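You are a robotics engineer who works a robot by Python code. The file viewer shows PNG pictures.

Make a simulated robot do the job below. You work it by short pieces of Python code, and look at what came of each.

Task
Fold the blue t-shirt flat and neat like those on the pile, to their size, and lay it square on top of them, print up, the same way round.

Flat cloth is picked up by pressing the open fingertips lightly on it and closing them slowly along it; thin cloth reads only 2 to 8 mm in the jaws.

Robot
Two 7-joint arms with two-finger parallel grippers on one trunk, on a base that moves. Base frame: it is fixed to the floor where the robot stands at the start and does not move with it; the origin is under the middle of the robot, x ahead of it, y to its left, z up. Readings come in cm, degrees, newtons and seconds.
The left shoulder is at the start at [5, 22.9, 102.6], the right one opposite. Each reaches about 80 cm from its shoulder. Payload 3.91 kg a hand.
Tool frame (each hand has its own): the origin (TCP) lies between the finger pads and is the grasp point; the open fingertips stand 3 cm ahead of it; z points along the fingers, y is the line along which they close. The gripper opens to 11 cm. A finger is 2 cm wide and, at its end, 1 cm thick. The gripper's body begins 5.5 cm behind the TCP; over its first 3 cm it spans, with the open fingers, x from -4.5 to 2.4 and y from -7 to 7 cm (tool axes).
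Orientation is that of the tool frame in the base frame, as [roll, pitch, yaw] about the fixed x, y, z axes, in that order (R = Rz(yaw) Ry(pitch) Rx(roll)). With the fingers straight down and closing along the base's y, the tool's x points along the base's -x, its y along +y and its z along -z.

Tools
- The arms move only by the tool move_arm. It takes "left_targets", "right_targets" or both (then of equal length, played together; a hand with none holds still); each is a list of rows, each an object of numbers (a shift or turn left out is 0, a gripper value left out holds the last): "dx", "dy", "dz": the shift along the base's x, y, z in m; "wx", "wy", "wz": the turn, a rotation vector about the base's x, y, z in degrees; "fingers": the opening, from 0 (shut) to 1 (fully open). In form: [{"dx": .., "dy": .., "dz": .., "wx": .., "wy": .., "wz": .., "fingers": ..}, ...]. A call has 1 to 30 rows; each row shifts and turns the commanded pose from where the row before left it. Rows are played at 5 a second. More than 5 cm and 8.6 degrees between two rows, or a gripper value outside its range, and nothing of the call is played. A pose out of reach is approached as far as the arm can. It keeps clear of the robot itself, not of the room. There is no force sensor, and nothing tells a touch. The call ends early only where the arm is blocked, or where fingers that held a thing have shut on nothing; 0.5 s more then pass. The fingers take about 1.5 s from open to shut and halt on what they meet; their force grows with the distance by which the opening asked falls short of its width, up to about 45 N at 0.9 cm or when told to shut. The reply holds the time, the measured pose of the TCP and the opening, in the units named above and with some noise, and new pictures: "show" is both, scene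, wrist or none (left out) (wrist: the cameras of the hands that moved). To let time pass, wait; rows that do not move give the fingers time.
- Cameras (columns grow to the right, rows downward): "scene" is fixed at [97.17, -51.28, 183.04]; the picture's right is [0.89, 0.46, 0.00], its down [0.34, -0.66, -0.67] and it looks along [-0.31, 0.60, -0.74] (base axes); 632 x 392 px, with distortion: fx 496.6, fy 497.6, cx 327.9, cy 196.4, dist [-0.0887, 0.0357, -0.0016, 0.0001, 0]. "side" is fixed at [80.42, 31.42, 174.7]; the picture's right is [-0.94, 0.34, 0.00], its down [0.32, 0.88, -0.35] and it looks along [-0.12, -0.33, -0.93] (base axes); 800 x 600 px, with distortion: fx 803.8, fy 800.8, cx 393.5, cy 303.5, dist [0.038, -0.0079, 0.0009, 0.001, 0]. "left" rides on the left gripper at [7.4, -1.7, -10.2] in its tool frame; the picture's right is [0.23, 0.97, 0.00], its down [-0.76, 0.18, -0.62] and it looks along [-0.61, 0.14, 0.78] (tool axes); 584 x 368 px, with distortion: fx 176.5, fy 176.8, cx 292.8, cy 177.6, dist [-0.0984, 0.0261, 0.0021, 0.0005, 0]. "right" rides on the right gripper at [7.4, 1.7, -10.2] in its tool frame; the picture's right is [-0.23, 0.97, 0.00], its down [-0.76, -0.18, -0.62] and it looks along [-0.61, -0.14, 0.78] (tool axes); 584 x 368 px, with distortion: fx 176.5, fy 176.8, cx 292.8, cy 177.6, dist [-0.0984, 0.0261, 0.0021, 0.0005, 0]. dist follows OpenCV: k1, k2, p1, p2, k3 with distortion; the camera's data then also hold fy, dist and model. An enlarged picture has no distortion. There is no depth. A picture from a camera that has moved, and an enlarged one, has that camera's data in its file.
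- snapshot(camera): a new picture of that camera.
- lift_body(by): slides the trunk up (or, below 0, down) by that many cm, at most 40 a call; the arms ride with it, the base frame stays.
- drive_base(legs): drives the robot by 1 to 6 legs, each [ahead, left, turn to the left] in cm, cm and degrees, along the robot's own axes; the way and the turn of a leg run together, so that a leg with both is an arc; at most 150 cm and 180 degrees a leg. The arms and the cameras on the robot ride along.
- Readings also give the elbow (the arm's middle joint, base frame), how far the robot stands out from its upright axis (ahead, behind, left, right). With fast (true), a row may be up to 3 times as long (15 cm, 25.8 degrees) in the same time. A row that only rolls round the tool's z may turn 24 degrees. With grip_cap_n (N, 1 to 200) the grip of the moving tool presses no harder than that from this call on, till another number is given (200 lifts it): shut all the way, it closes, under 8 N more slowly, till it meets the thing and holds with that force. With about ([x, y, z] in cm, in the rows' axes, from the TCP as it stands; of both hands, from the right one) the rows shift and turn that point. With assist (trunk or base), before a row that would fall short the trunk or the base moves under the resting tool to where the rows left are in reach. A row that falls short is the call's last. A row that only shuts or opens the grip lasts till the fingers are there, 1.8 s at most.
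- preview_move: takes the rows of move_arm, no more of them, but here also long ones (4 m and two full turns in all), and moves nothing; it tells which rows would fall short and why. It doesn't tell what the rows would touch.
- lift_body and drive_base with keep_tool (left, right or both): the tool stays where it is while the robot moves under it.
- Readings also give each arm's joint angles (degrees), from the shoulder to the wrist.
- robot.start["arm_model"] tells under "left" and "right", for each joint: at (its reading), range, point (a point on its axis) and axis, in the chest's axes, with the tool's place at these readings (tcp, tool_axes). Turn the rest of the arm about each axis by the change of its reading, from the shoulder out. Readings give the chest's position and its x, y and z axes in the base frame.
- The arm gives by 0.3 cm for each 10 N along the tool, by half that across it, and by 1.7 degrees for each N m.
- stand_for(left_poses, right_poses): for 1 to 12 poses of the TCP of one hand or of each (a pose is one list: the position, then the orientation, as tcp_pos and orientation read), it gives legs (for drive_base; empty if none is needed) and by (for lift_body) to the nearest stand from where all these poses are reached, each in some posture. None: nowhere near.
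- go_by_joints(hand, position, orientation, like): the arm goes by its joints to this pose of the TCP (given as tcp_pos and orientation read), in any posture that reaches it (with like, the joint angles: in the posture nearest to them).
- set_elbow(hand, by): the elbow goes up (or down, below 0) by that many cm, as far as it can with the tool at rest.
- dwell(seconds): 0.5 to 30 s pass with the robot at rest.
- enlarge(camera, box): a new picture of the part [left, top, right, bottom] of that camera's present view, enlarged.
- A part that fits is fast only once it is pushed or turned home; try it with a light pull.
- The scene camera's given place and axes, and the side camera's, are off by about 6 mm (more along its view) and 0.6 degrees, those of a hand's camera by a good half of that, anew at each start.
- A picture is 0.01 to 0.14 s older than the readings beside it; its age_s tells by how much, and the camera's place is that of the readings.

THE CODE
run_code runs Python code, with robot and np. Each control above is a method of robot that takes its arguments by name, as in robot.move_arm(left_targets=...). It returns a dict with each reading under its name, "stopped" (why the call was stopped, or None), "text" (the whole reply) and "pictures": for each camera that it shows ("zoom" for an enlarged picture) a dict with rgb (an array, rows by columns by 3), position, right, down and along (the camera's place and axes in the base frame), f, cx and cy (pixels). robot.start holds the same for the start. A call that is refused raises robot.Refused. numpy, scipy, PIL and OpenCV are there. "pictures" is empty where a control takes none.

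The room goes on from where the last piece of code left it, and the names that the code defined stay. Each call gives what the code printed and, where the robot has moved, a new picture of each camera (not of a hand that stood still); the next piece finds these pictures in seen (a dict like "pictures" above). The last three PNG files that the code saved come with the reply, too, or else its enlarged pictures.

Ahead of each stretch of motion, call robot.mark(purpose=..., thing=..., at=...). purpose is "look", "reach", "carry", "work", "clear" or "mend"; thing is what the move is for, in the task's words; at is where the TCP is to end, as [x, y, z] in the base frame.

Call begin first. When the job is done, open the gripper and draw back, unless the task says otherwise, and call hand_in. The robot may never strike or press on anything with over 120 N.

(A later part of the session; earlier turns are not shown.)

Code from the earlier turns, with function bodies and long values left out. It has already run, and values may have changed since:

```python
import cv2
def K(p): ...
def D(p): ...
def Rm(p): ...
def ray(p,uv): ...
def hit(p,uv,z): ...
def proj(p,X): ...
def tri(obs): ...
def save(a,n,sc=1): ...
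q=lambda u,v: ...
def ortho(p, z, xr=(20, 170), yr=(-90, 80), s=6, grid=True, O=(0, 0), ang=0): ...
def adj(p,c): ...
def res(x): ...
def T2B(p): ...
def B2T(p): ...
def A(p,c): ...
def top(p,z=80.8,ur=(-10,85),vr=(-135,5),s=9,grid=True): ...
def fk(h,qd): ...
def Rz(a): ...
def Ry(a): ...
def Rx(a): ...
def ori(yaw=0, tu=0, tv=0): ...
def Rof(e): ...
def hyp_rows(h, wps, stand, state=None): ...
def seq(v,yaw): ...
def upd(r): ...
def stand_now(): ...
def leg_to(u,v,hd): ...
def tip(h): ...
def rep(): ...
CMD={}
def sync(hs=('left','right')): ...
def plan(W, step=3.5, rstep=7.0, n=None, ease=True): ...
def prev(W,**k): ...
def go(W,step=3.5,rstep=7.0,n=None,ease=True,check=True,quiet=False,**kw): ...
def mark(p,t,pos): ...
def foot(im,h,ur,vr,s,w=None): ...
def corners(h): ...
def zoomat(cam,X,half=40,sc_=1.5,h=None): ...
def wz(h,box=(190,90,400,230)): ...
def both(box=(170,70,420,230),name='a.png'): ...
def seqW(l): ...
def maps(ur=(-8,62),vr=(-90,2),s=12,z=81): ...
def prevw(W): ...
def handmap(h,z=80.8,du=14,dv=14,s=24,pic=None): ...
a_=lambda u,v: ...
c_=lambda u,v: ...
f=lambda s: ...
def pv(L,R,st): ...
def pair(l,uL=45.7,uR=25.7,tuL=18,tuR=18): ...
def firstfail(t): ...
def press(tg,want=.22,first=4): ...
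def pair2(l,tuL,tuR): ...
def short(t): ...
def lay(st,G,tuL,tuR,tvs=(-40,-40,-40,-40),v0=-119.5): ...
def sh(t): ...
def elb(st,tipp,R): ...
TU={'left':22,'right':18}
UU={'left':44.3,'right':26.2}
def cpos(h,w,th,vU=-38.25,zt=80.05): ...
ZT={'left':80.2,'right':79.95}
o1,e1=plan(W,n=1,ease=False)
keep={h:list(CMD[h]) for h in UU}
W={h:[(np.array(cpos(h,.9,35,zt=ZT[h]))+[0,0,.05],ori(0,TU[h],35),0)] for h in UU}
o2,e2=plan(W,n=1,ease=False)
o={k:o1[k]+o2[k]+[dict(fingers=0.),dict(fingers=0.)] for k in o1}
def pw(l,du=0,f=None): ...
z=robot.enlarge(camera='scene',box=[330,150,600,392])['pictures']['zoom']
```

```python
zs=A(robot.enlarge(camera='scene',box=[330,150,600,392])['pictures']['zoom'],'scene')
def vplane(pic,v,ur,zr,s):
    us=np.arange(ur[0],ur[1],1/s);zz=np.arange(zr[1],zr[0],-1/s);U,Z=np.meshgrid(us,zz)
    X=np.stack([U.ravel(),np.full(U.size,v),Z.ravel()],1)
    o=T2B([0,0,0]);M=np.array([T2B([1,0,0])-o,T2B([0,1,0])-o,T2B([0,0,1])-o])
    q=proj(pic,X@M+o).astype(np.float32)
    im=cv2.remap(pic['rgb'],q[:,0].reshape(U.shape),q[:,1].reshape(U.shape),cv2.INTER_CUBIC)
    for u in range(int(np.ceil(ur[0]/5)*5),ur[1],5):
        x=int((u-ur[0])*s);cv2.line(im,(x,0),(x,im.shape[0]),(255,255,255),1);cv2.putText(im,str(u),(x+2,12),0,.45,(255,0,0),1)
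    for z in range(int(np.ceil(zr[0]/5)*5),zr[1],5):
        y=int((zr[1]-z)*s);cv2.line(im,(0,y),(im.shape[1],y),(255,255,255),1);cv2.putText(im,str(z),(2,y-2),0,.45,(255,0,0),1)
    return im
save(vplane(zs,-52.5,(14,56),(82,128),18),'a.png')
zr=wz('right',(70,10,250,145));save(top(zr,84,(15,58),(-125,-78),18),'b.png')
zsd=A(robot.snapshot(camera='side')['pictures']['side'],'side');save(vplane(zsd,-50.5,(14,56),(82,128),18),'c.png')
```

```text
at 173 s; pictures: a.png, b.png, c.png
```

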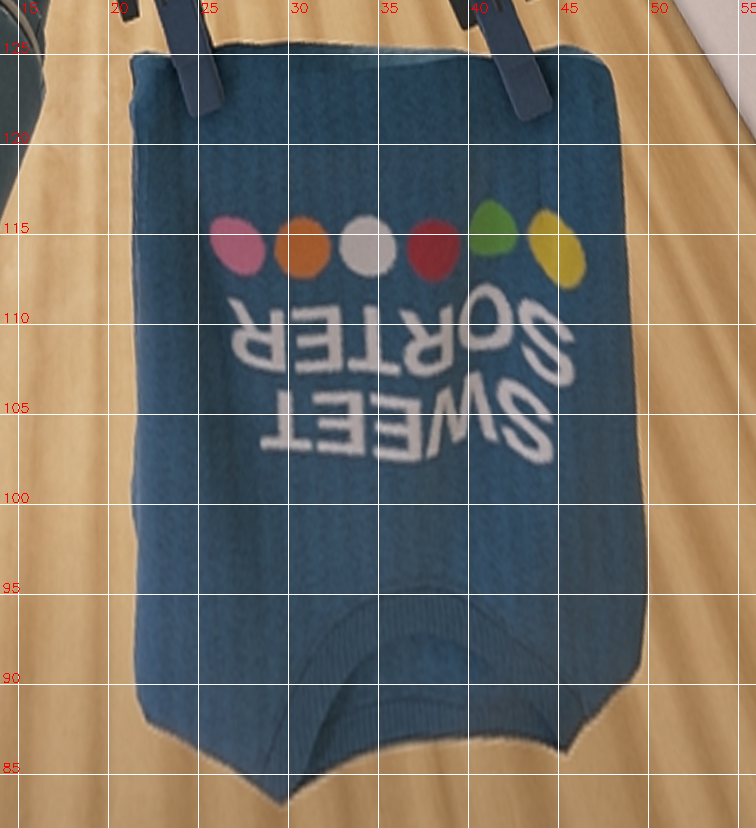

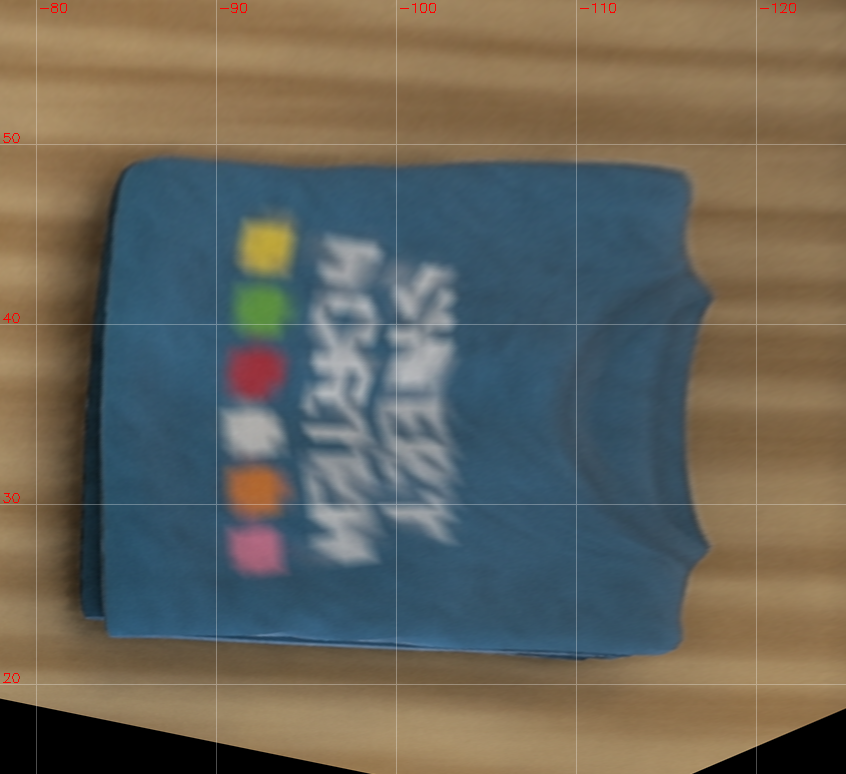

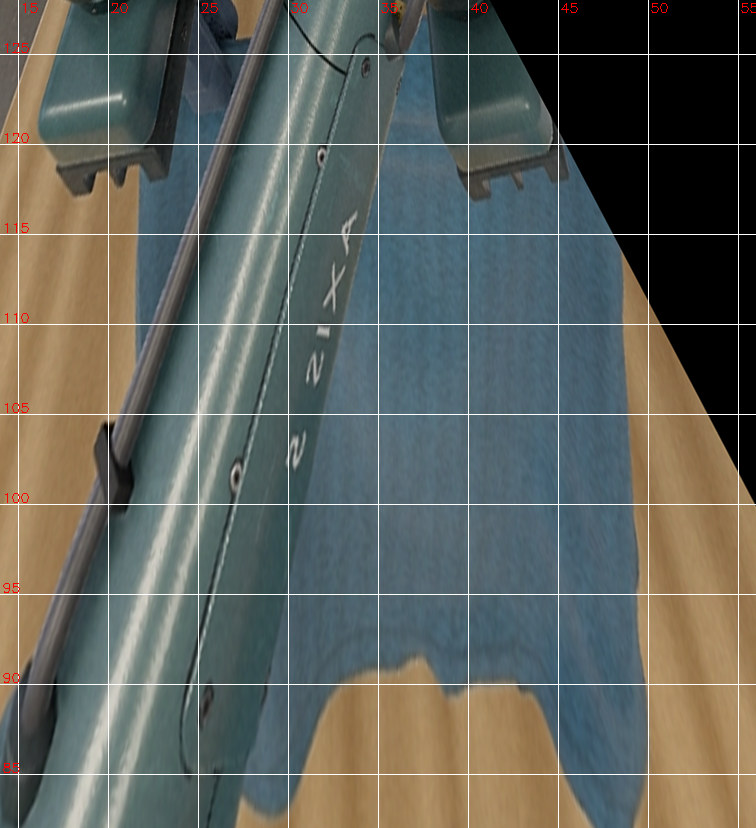

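```python
zr=wz('right',(255,0,365,70));print(zr['rgb'].shape,zs['rgb'].shape)
save(zr['rgb'],'a.png',1.0);save(zs['rgb'],'b.png',1.0)
zl=robot.enlarge(camera='side',box=[60,340,340,550])['pictures']['zoom'];zl=A(zl,'side');save(zl['rgb'],'c.png',1.0)
```

```text
(372, 584, 3) (389, 632, 3)
at 176 s; pictures: a.png, b.png, c.png
```

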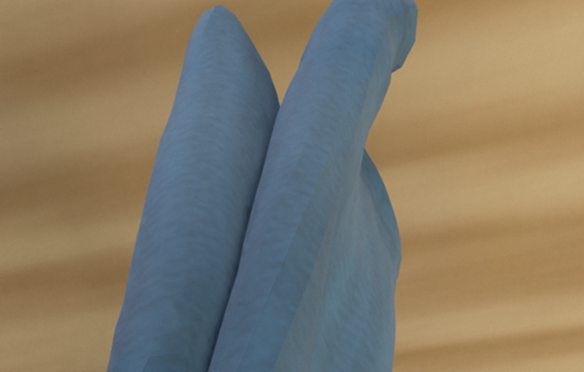

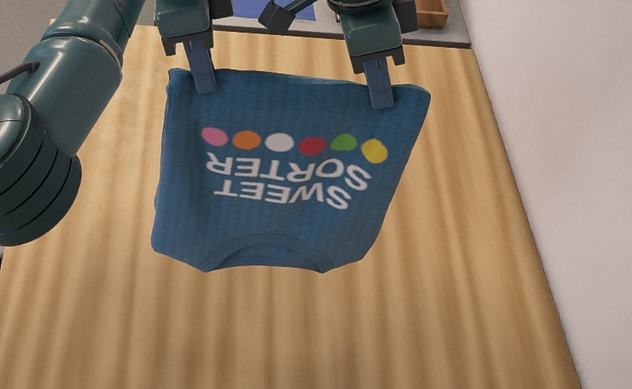

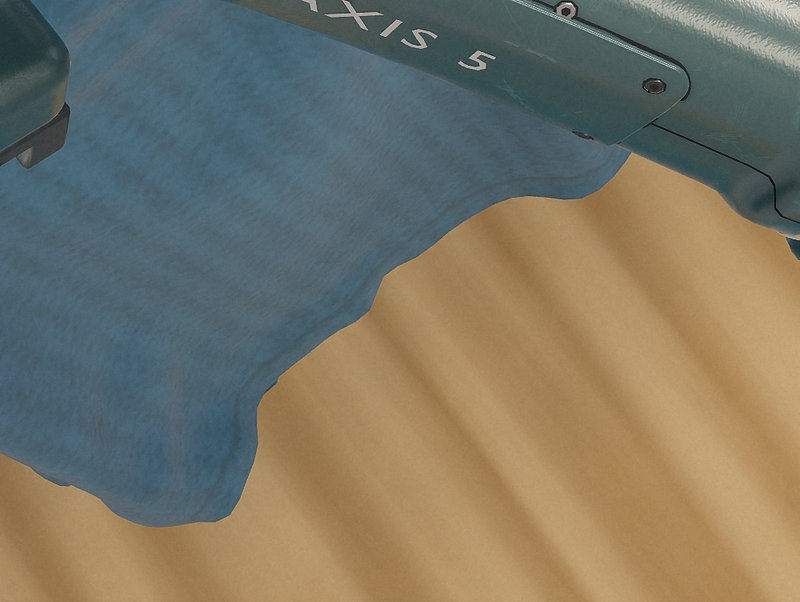

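```python
X,e=tri([(zs,(152,245)),(zr,(217,7))]);print('near shoulder',B2T(X),e)
for px in [(205,272),(324,273),(361,260)]:
    print(px,[np.round(B2T(hit(zs,[px],z)[0]),1) for z in (86,88,90,92)])
Pst=(-20,-80.5,-20,122.5)
for tvs,v0 in [((-58,-48,-38,-28),-118.5),((-62,-50,-42,-36),-118.5)]:
    l=[(-93,122,-15,Pst,-1),(-105,122,-38,Pst,.6),(v0,121,tvs[0],Pst,.6),(v0,116,tvs[0],Pst,.6),(-108,108,tvs[1],Pst,.8),(-97,97,tvs[2],Pst,1),(-86,86,tvs[3],Pst,1.2)]
    L,R=pair2(l,22,18);print(sh(pv(L,R,Pst)))
print(leg_to(*Pst[:3]))
```

```text
near shoulder [ 21.68 -53.65  91.41] [np.float64(0.006010812496814472), np.float64(0.006010812496788796)]
(205, 272) [array([ 29.4, -53.9,  86. ]), array([ 29.1, -55. ,  88. ]), array([ 28.9, -56.1,  90. ]), array([ 28.7, -57.2,  92. ])]
(324, 273) [array([ 45.7, -52.4,  86. ]), array([ 45.2, -53.5,  88. ]), array([ 44.6, -54.6,  90. ]), array([ 44.1, -55.7,  92. ])]
(361, 260) [array([ 51.1, -49.8,  86. ]), array([ 50.4, -51. ,  88. ]), array([ 49.8, -52.1,  90. ]), array([ 49.1, -53.3,  92. ])]
OK
r:7 joint 2 at its end (1  0.7
[4.763239019325426, -27.169562027664938, -14.2]
at 179 s; pictures: scene, side
```

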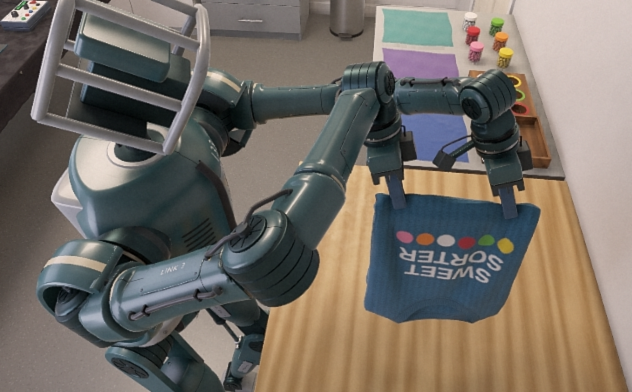

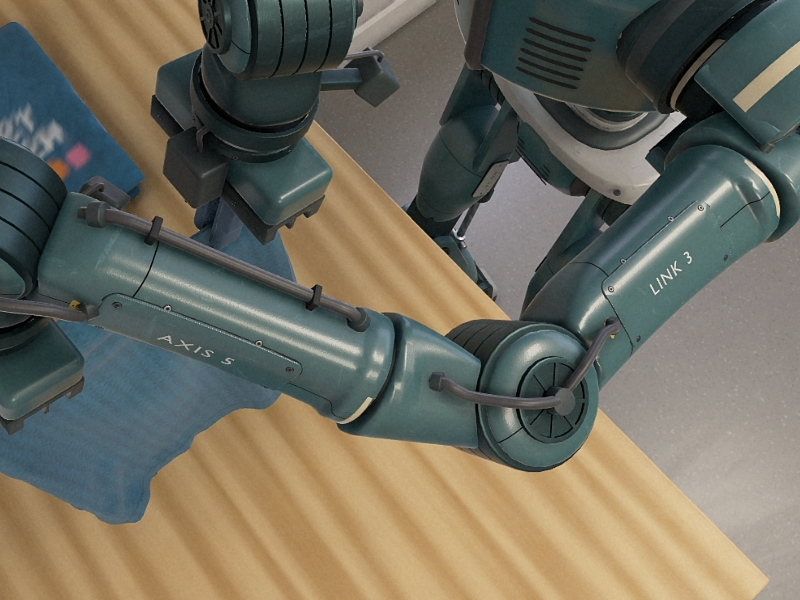

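```python
mark('carry','blue t-shirt',[45.4,-86,86])
r=upd(robot.drive_base(legs=[leg_to(-20,-80.5,-20)]));sync();rep();print(r['text'][:200])
a,b=both((90,0,470,240))
```

```text
t 182.2 stopped None stand [-20.08 -80.29 -20.4  122.49] [63.0, 30.0, 35.0, 30.0]
left tip [ 41.1  -94.82 122.04] z [ 0.32 -0.25 -0.91] y [ 0.24  0.95 -0.17] grip 0.68 q [95.1, 12.5, -56.7, 62.6, 65.4, -101.5, 51.2] elbow [ 22.87 -66.46 126.31]
right tip [ 23.55 -90.36 122.01] z [ 0.26 -0.24 -0.94] y [ 0.24  0.95 -0.17] grip 0.65 q [123.2, -0.4, -91.5, 80.0, -77.2, 98.2, -108.7] elbow [   1.8  -110.53  139.41]
time_s: 182.2
left_tcp_pos: [112.65, -31.65, 124.78]
left_orientation: [-169.2, 21.5, -169.3]
left_grip_width: 0.68
left_joint angles: [95.1, 12.5, -56.7, 62.6, 65.4, -101.5, 51.2]
left_elbow: [86.6,
at 183 s; pictures: scene, right, left, side, a.png
```

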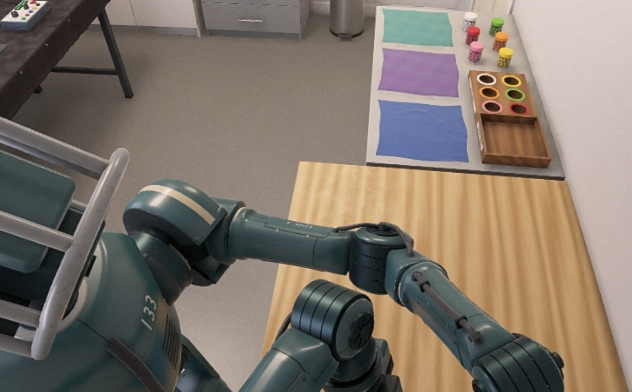

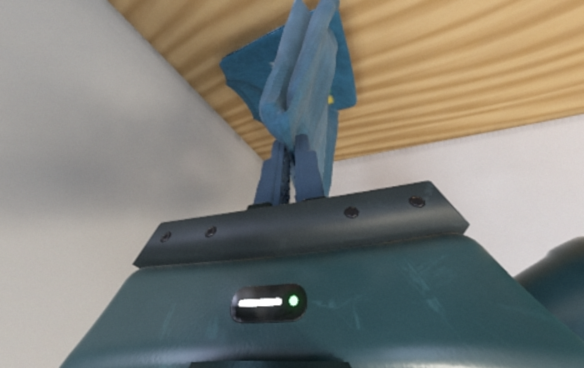

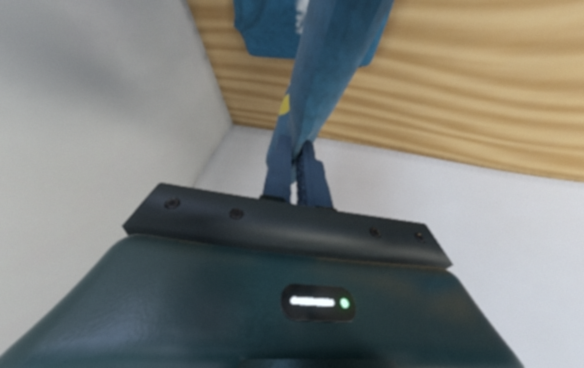

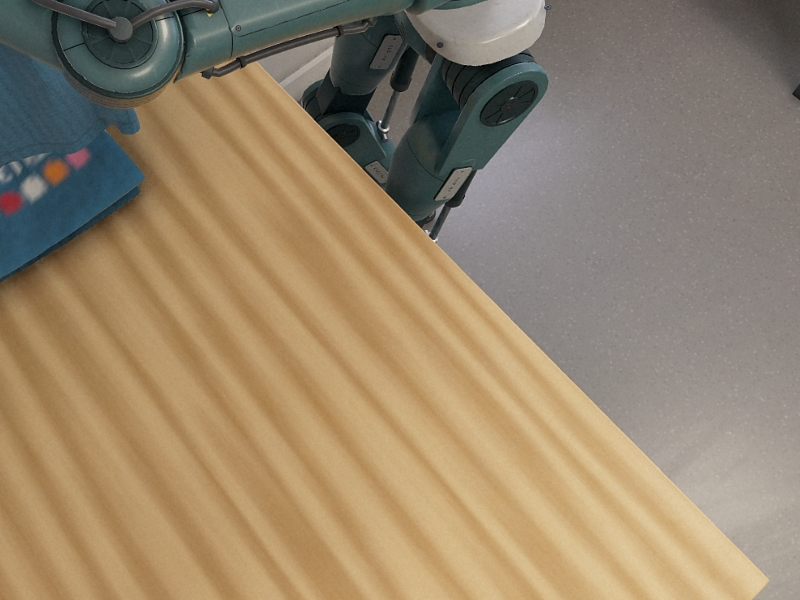

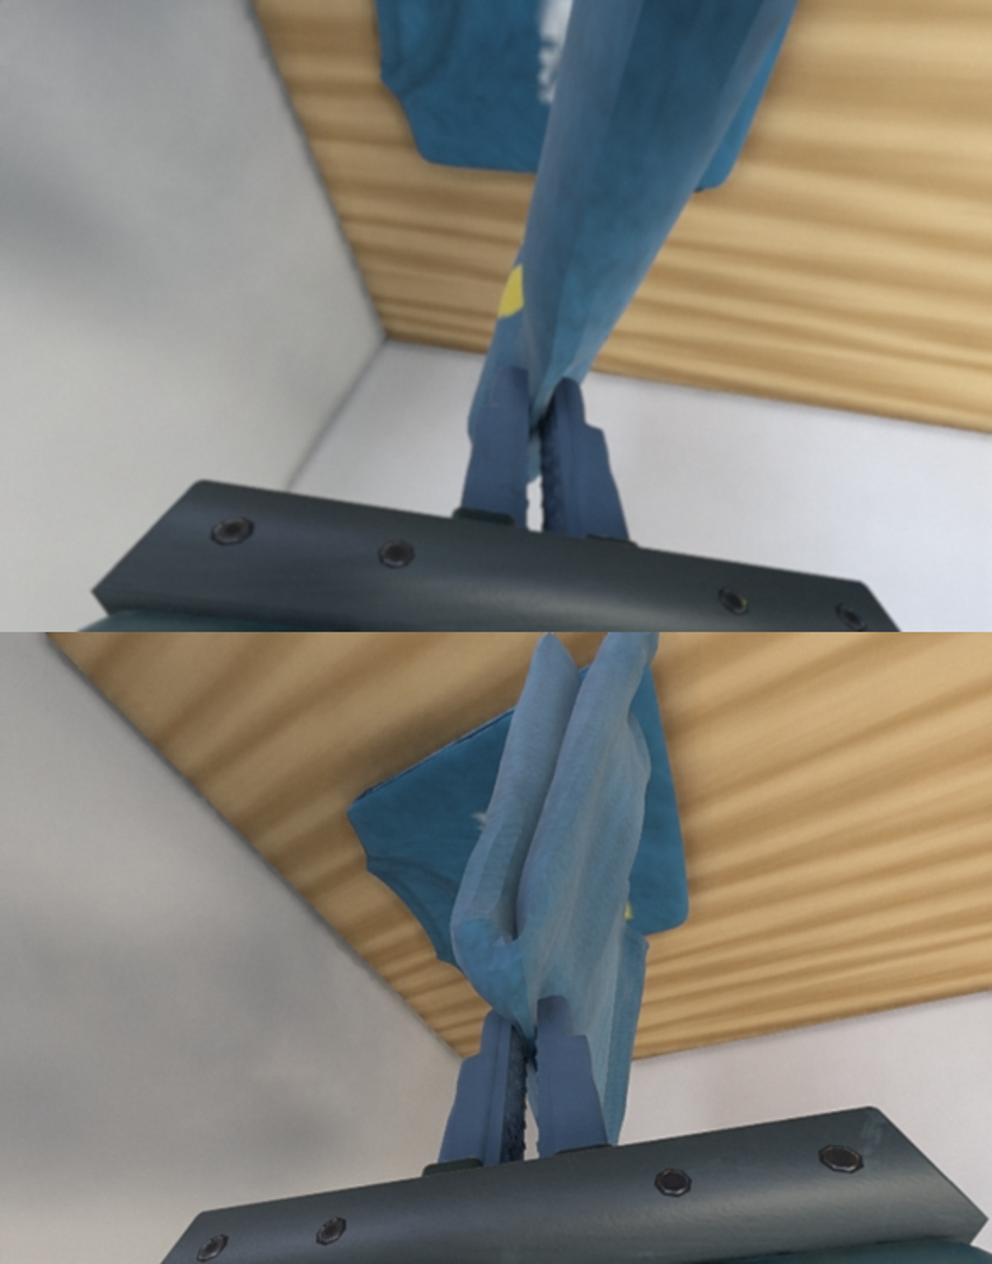

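```python
zr2=wz('right',(200,0,380,140));zl2=wz('left',(215,0,410,110))
save(np.hstack([top(zr2,84,(15,58),(-135,-78),11),top(zl2,84,(15,58),(-135,-78),11)]),'a.png')
save(zr2['rgb'],'b.png',1.5);save(zl2['rgb'],'c.png',1.5)
print(zr2['rgb'].shape,zl2['rgb'].shape)
```

```text
(372, 584, 3) (372, 584, 3)
at 184 s; pictures: a.png, b.png, c.png
```

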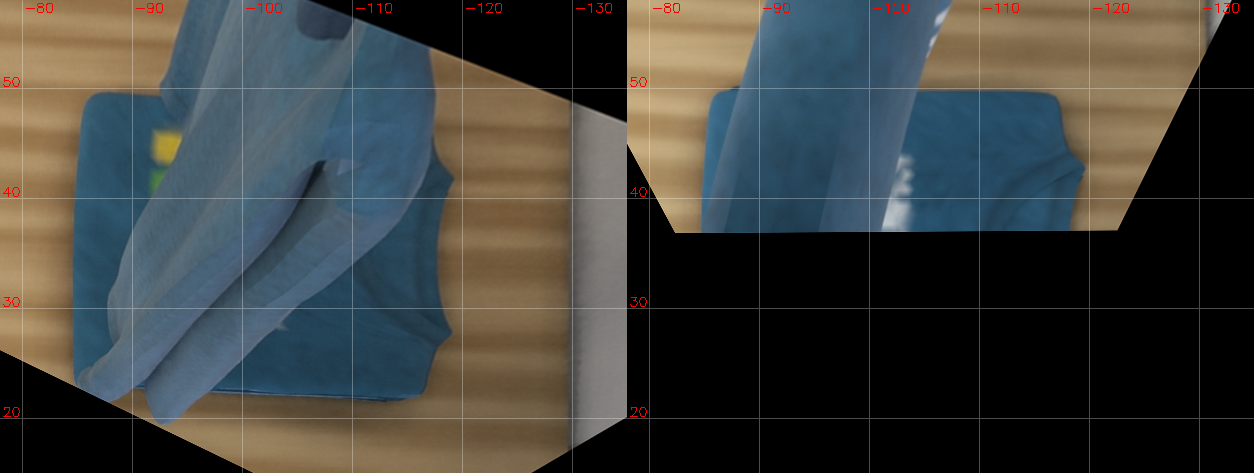

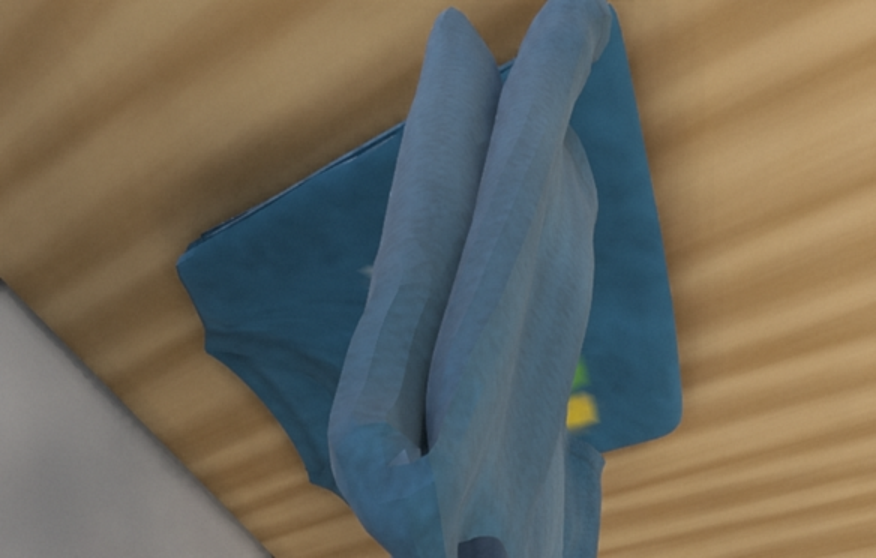

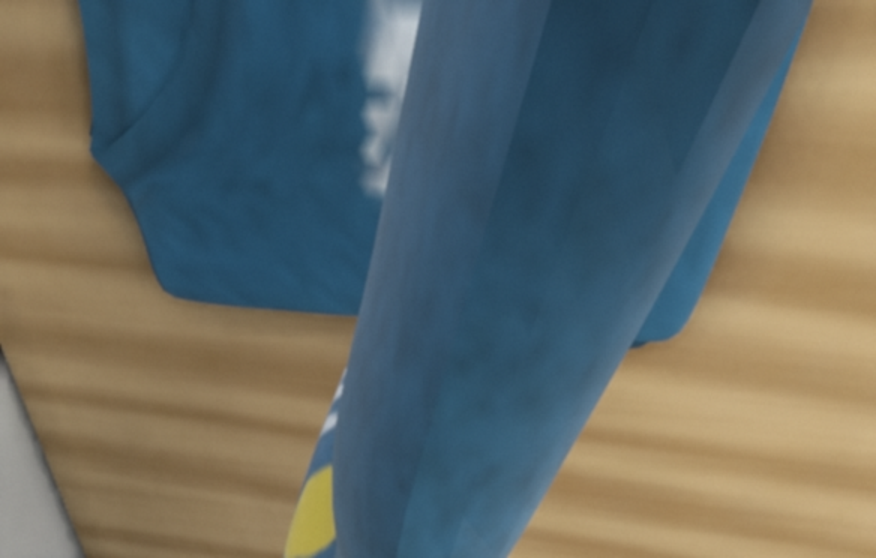

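```python
def pp(l,f=None):
    W={'left':[],'right':[]}
    for u,v,z,yaw,tv in l:
        d=9.05*np.array([np.cos(np.radians(yaw)),np.sin(np.radians(yaw)),0]);m=np.array([u,v,z])
        W['left'].append((m+d,Rz(yaw)@ori(0,22,tv),f));W['right'].append((m-d,Rz(yaw)@ori(0,18,tv),f))
    return W
def pvw(W):
    st=stand_now()
    return sh(robot.preview_move(left_targets=hyp_rows('left',[w[:2] for w in W['left']],st),right_targets=hyp_rows('right',[w[:2] for w in W['right']],st))['text'])
for v0,t0 in[(-118.5,-55),(-119.5,-58),(-120.5,-62),(-121.5,-66),(-122.5,-70)]:
    l=[(34,-102,122,-8,-25),(35.3,-112,121.5,-3,-43),(35.5,v0,119,-1,t0),(35.5,v0,114,-1,t0),(35.6,-113,111,-1,-53),(35.9,-99,99,-1.2,-42),(36.25,-86.8,86,-1.5,-32)]
    print(v0,t0,pvw(pp(l)))
```

```text
-118.5 -55 OK
-119.5 -58 OK
-120.5 -62 OK
-121.5 -66 OK
-122.5 -70 l:3, 4 joint 2 at its end (1  0.8
at 184 s; pictures: scene, side
```

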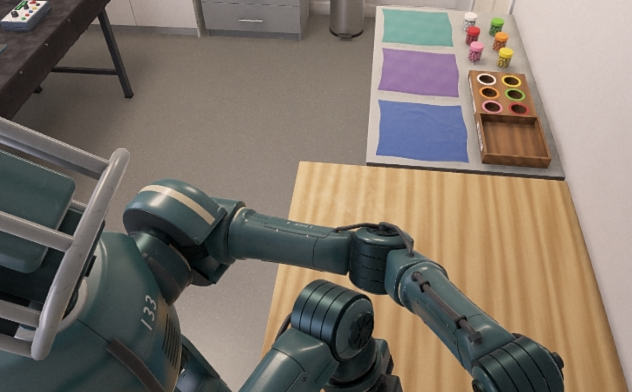

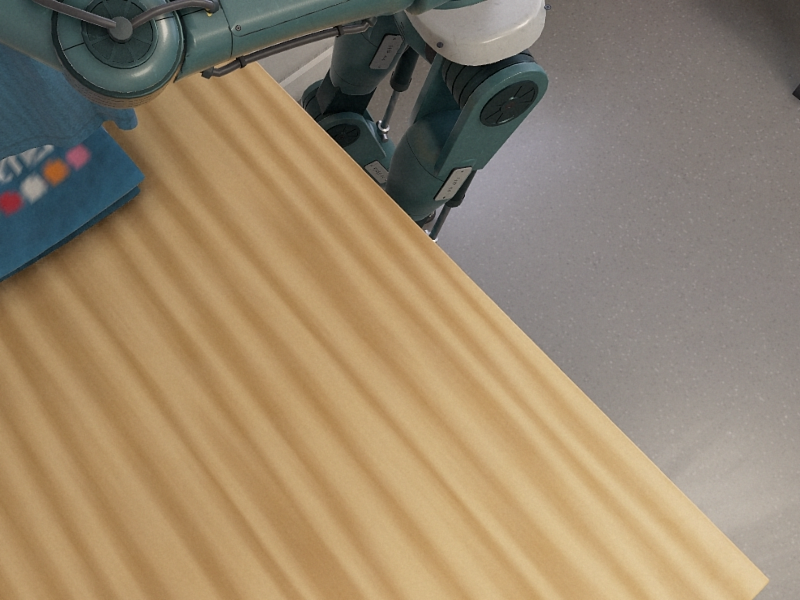

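```python
go(pp([(34,-102,122,-8,-25),(35.3,-112,121.5,-3,-44),(35.5,-120,119.5,-1,-60)]),step=2.5,rstep=5)
```

```text
t 187.4 stopped None stand [-20.08 -80.37 -20.4  122.53] [75.0, 30.0, 30.0, 37.0]
left tip [  44.54 -120.21  119.43] z [ 0.36 -0.81 -0.47] y [ 0.01  0.5  -0.86] grip 0.65 q [94.4, -20.7, -39.9, 7.2, 69.0, -42.0, 47.2] elbow [ 14.86 -81.93 126.2 ]
right tip [  26.43 -119.95  119.42] z [ 0.3  -0.83 -0.47] y [ 0.01  0.5  -0.87] grip 0.65 q [126.8, 16.7, -124.2, 95.7, -110.3, 97.1, -140.8] elbow [  -2.57 -119.12  139.72]
left err [-0.   -0.05 -0.07]
right err [-0.02 -0.11 -0.08]
at 188 s; pictures: scene, right, left, side
```

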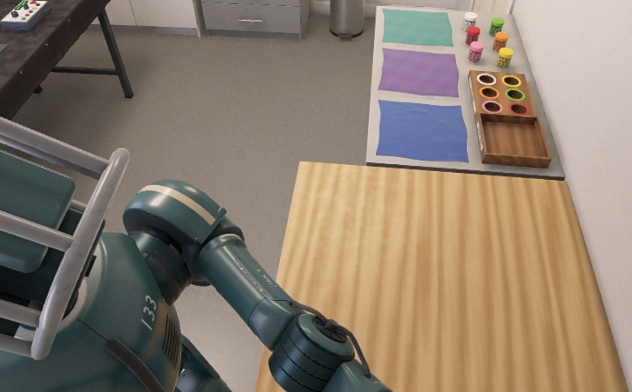

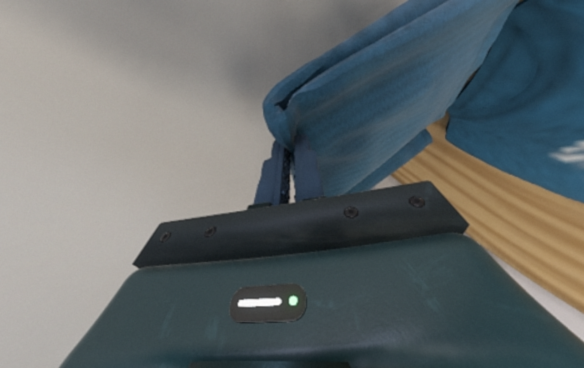

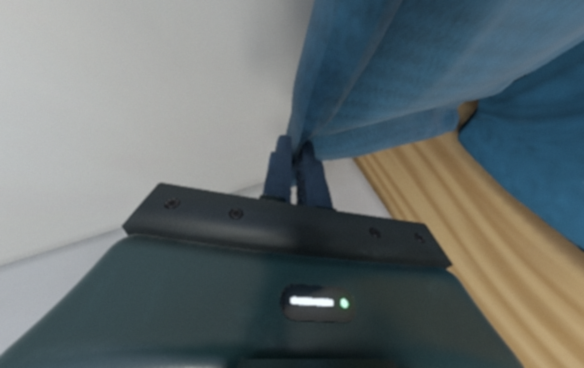

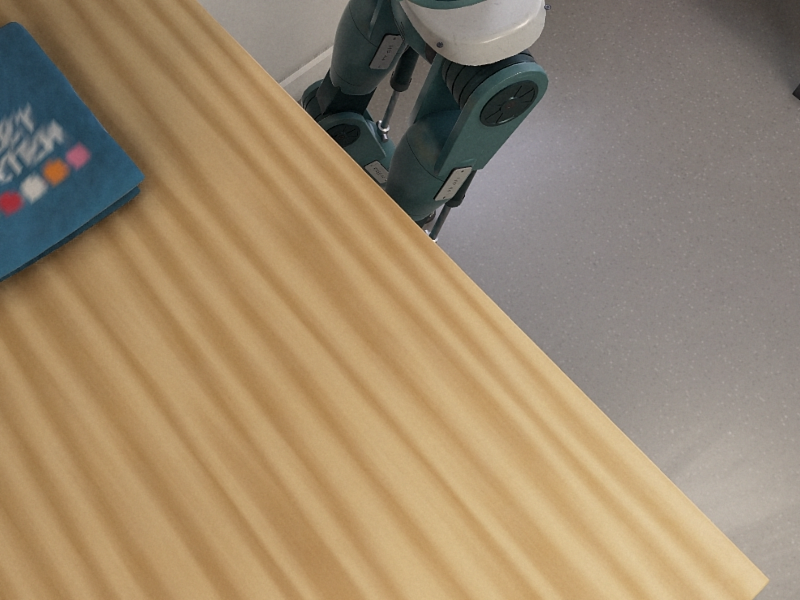

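```python
zr3=wz('right',(384,0,584,170));zl3=wz('left',(384,10,584,180))
save(np.hstack([zr3['rgb'],zl3['rgb']]),'a.png',1.3)
save(np.hstack([top(zr3,88.5,(15,58),(-135,-100),15),top(zl3,88.5,(15,58),(-135,-100),15)]),'b.png')
save(np.hstack([top(zr3,84,(15,58),(-135,-100),15),top(zl3,84,(15,58),(-135,-100),15)]),'c.png')
print(zr3['rgb'].shape,B2T(zr3['position']),B2T(zl3['position']))
```

```text
(372, 584, 3) [  15.47 -109.99  122.99] [  32.89 -112.47  125.7 ]
at 189 s; pictures: a.png, b.png, c.png
```

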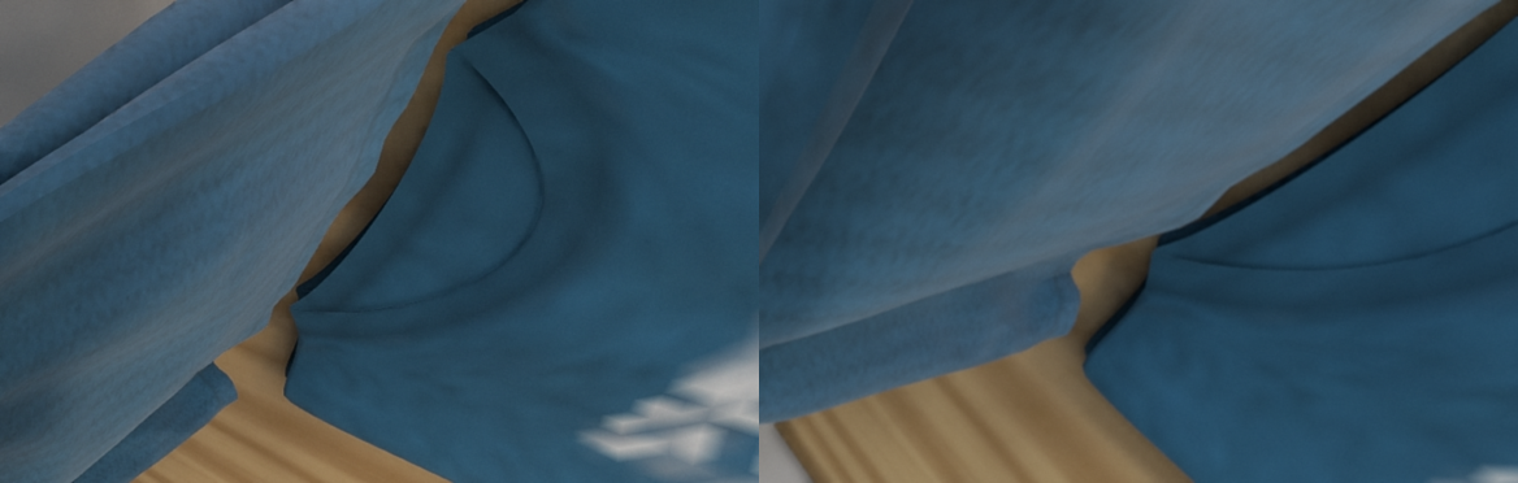

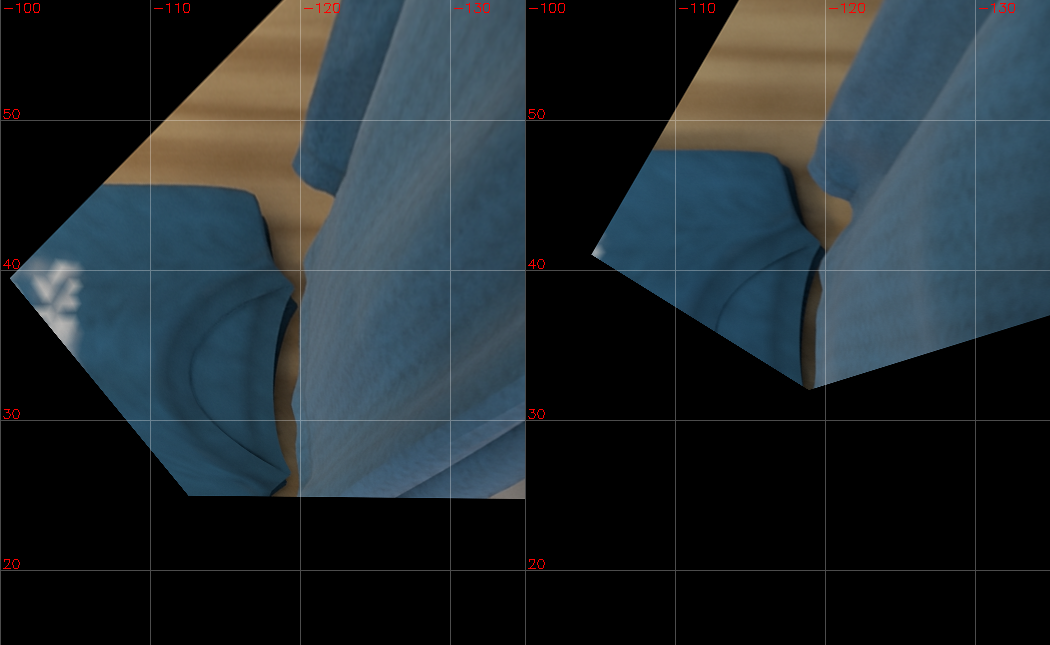

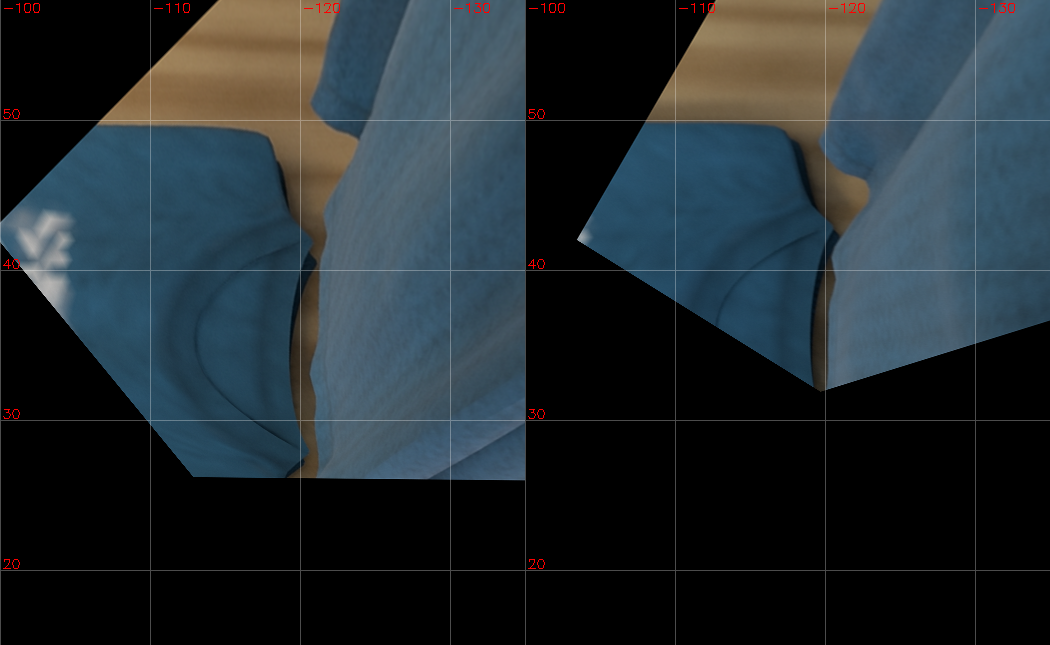

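```python
go(pp([(35.5,-120.7,116.5,-1,-63),(35.5,-120,114.2,-1,-61),(35.5,-115,113,-1,-56),(35.6,-109.5,110,-1,-52),(35.8,-102.5,104,-1.2,-46)]),step=1.6,rstep=4)
z=robot.enlarge(camera='side',box=[0,0,240,200])['pictures']['zoom'];save(z['rgb'],'a.png')
```

```text
t 193.4 stopped None stand [-20.11 -80.4  -20.4  122.59] [70.0, 30.0, 38.0, 30.0]
left tip [  44.83 -102.76  103.95] z [ 0.36 -0.68 -0.64] y [ 0.01  0.69 -0.72] grip 0.65 q [64.3, 16.5, -52.2, 70.0, 56.9, -56.7, 68.2] elbow [ 21.04 -63.39 110.61]
right tip [  26.76 -102.35  104.01] z [ 0.29 -0.69 -0.66] y [ 0.01  0.69 -0.72] grip 0.61 q [108.1, -4.0, -117.6, 87.6, -104.7, 97.2, -118.2] elbow [   5.68 -110.2   131.29]
left err [-0.01 -0.08 -0.05]
right err [ 0.01 -0.04  0.01]
at 194 s; pictures: scene, right, left, side, a.png
```

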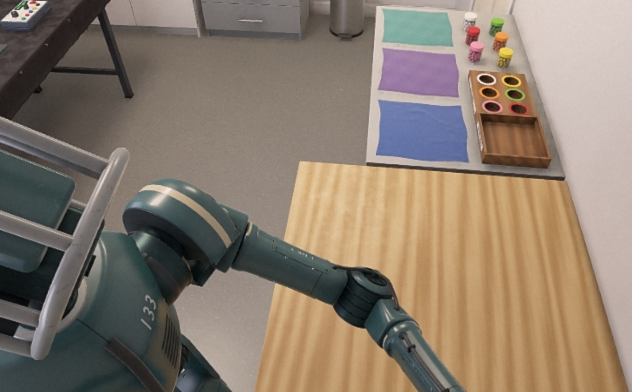

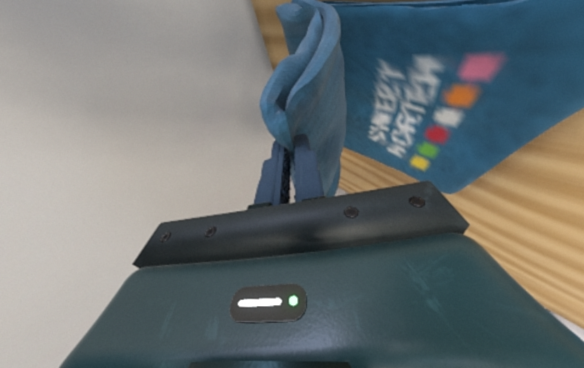

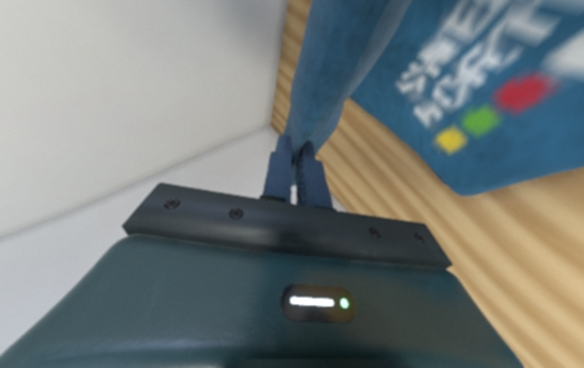

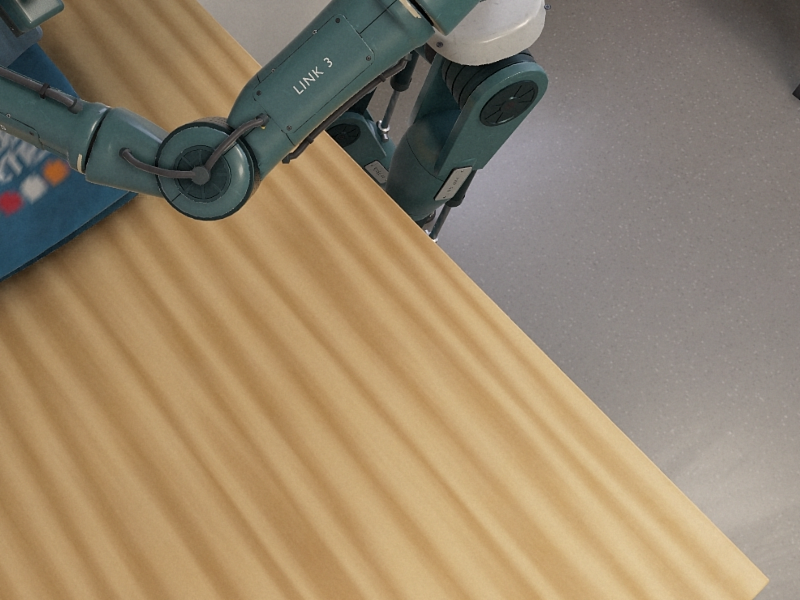

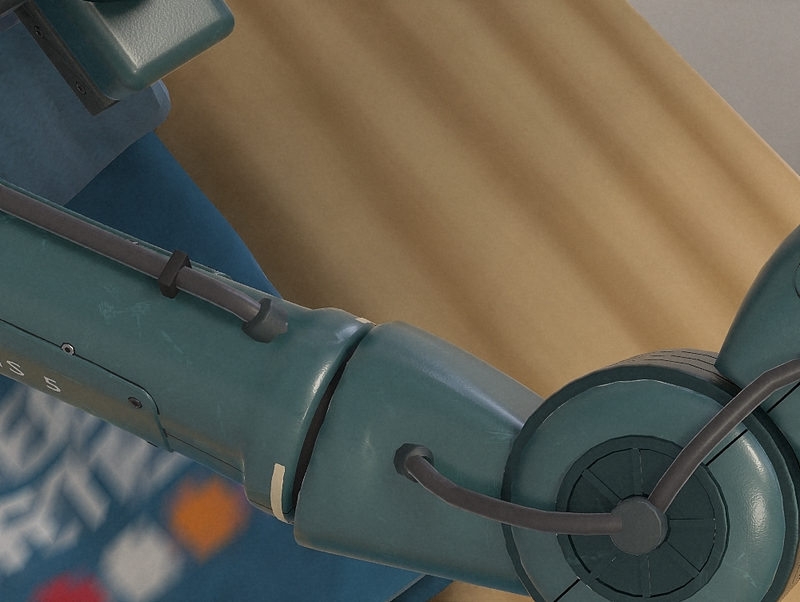

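```python
zr4=wz('right',(235,0,400,110));save(zr4['rgb'],'a.png',1.7)
pr=robot.snapshot(camera='right')['pictures']['right'];pl=robot.snapshot(camera='left')['pictures']['left']
save(np.hstack([top(pr,84,(15,58),(-130,-78),13),top(pl,84,(15,58),(-130,-78),13)]),'b.png')
save(top(zr4,85,(15,35),(-128,-100),30),'c.png')
print(B2T(pr['position']),B2T(pl['position']))
```

```text
[ 15.83 -93.54 109.86] [ 33.16 -96.7  111.84]
at 195 s; pictures: a.png, b.png, c.png
```

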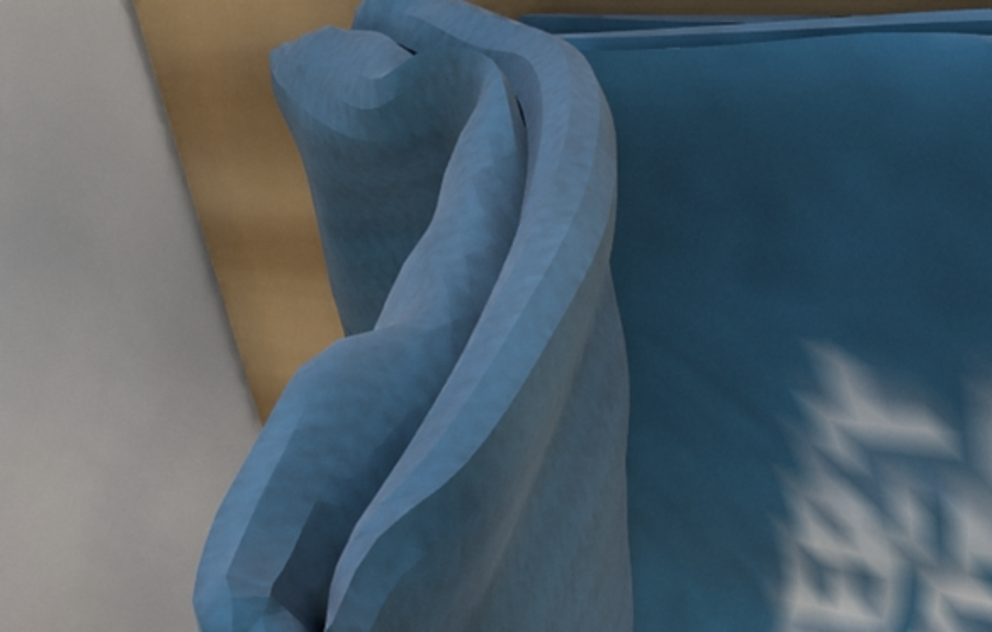

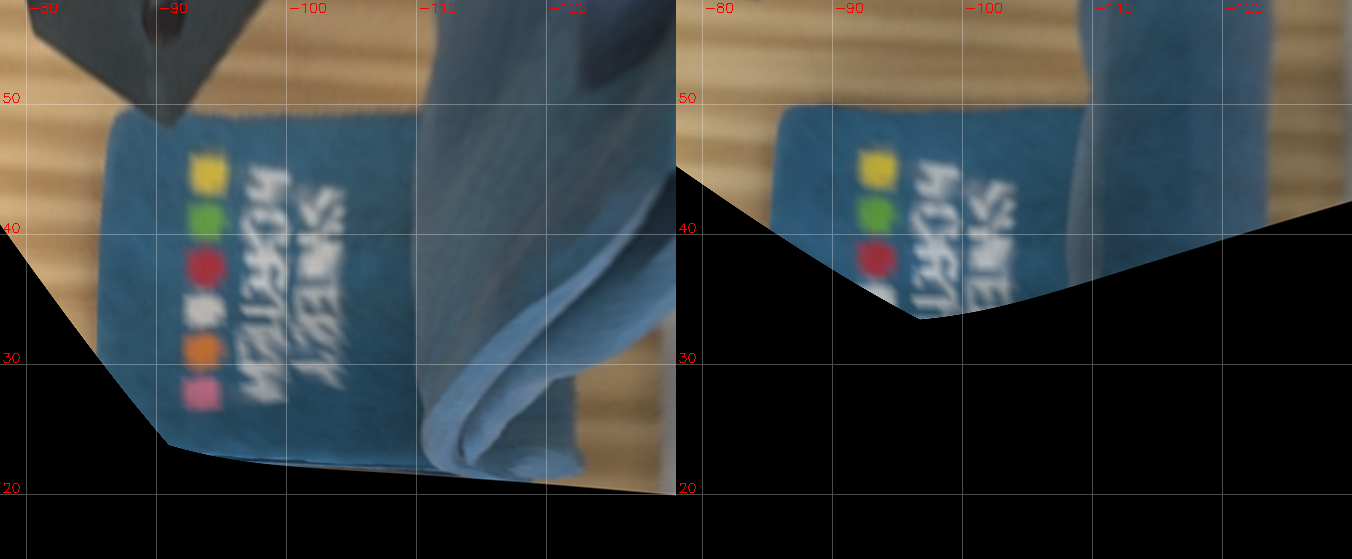

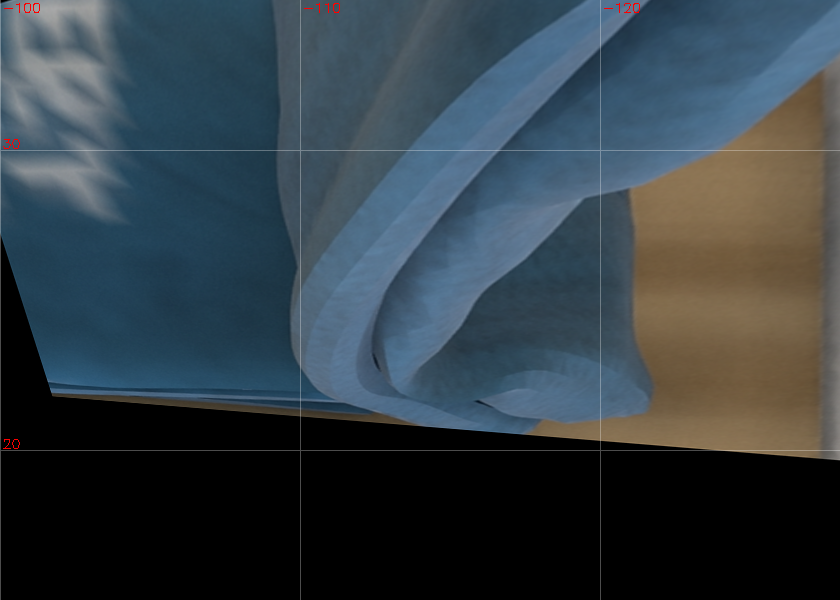

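```python
go(pp([(36.3,-97.5,100.5,-1.2,-42),(36.5,-93,95.5,-1.3,-38),(36.5,-89.7,90.5,-1.5,-35)]),step=1.6,rstep=4)
pr=robot.snapshot(camera='right')['pictures']['right'];pl=robot.snapshot(camera='left')['pictures']['left']
save(np.hstack([top(pr,84,(15,58),(-130,-78),13),top(pl,84,(15,58),(-130,-78),13)]),'b.png')
zr4=wz('right',(190,0,440,160));save(zr4['rgb'],'a.png',1.7)
```

```text
t 198.7 stopped None stand [-20.09 -80.37 -20.4  122.49] [66.0, 30.0, 45.0, 30.0]
left tip [ 45.58 -90.02  90.49] z [ 0.36 -0.54 -0.76] y [ 0.02  0.82 -0.57] grip 0.65 q [52.4, 30.9, -55.1, 75.3, 58.3, -52.7, 58.8] elbow [ 18.65 -54.85 106.6 ]
right tip [ 27.44 -89.61  90.51] z [ 0.3  -0.55 -0.78] y [ 0.02  0.82 -0.57] grip 0.61 q [85.0, -20.3, -115.0, 65.4, -114.7, 92.4, -113.2] elbow [   7.41 -101.77  119.18]
left err [ 0.04 -0.08 -0.01]
right err [-0.01 -0.14  0.01]
at 199 s; pictures: scene, right, left, side, b.png, a.png
```

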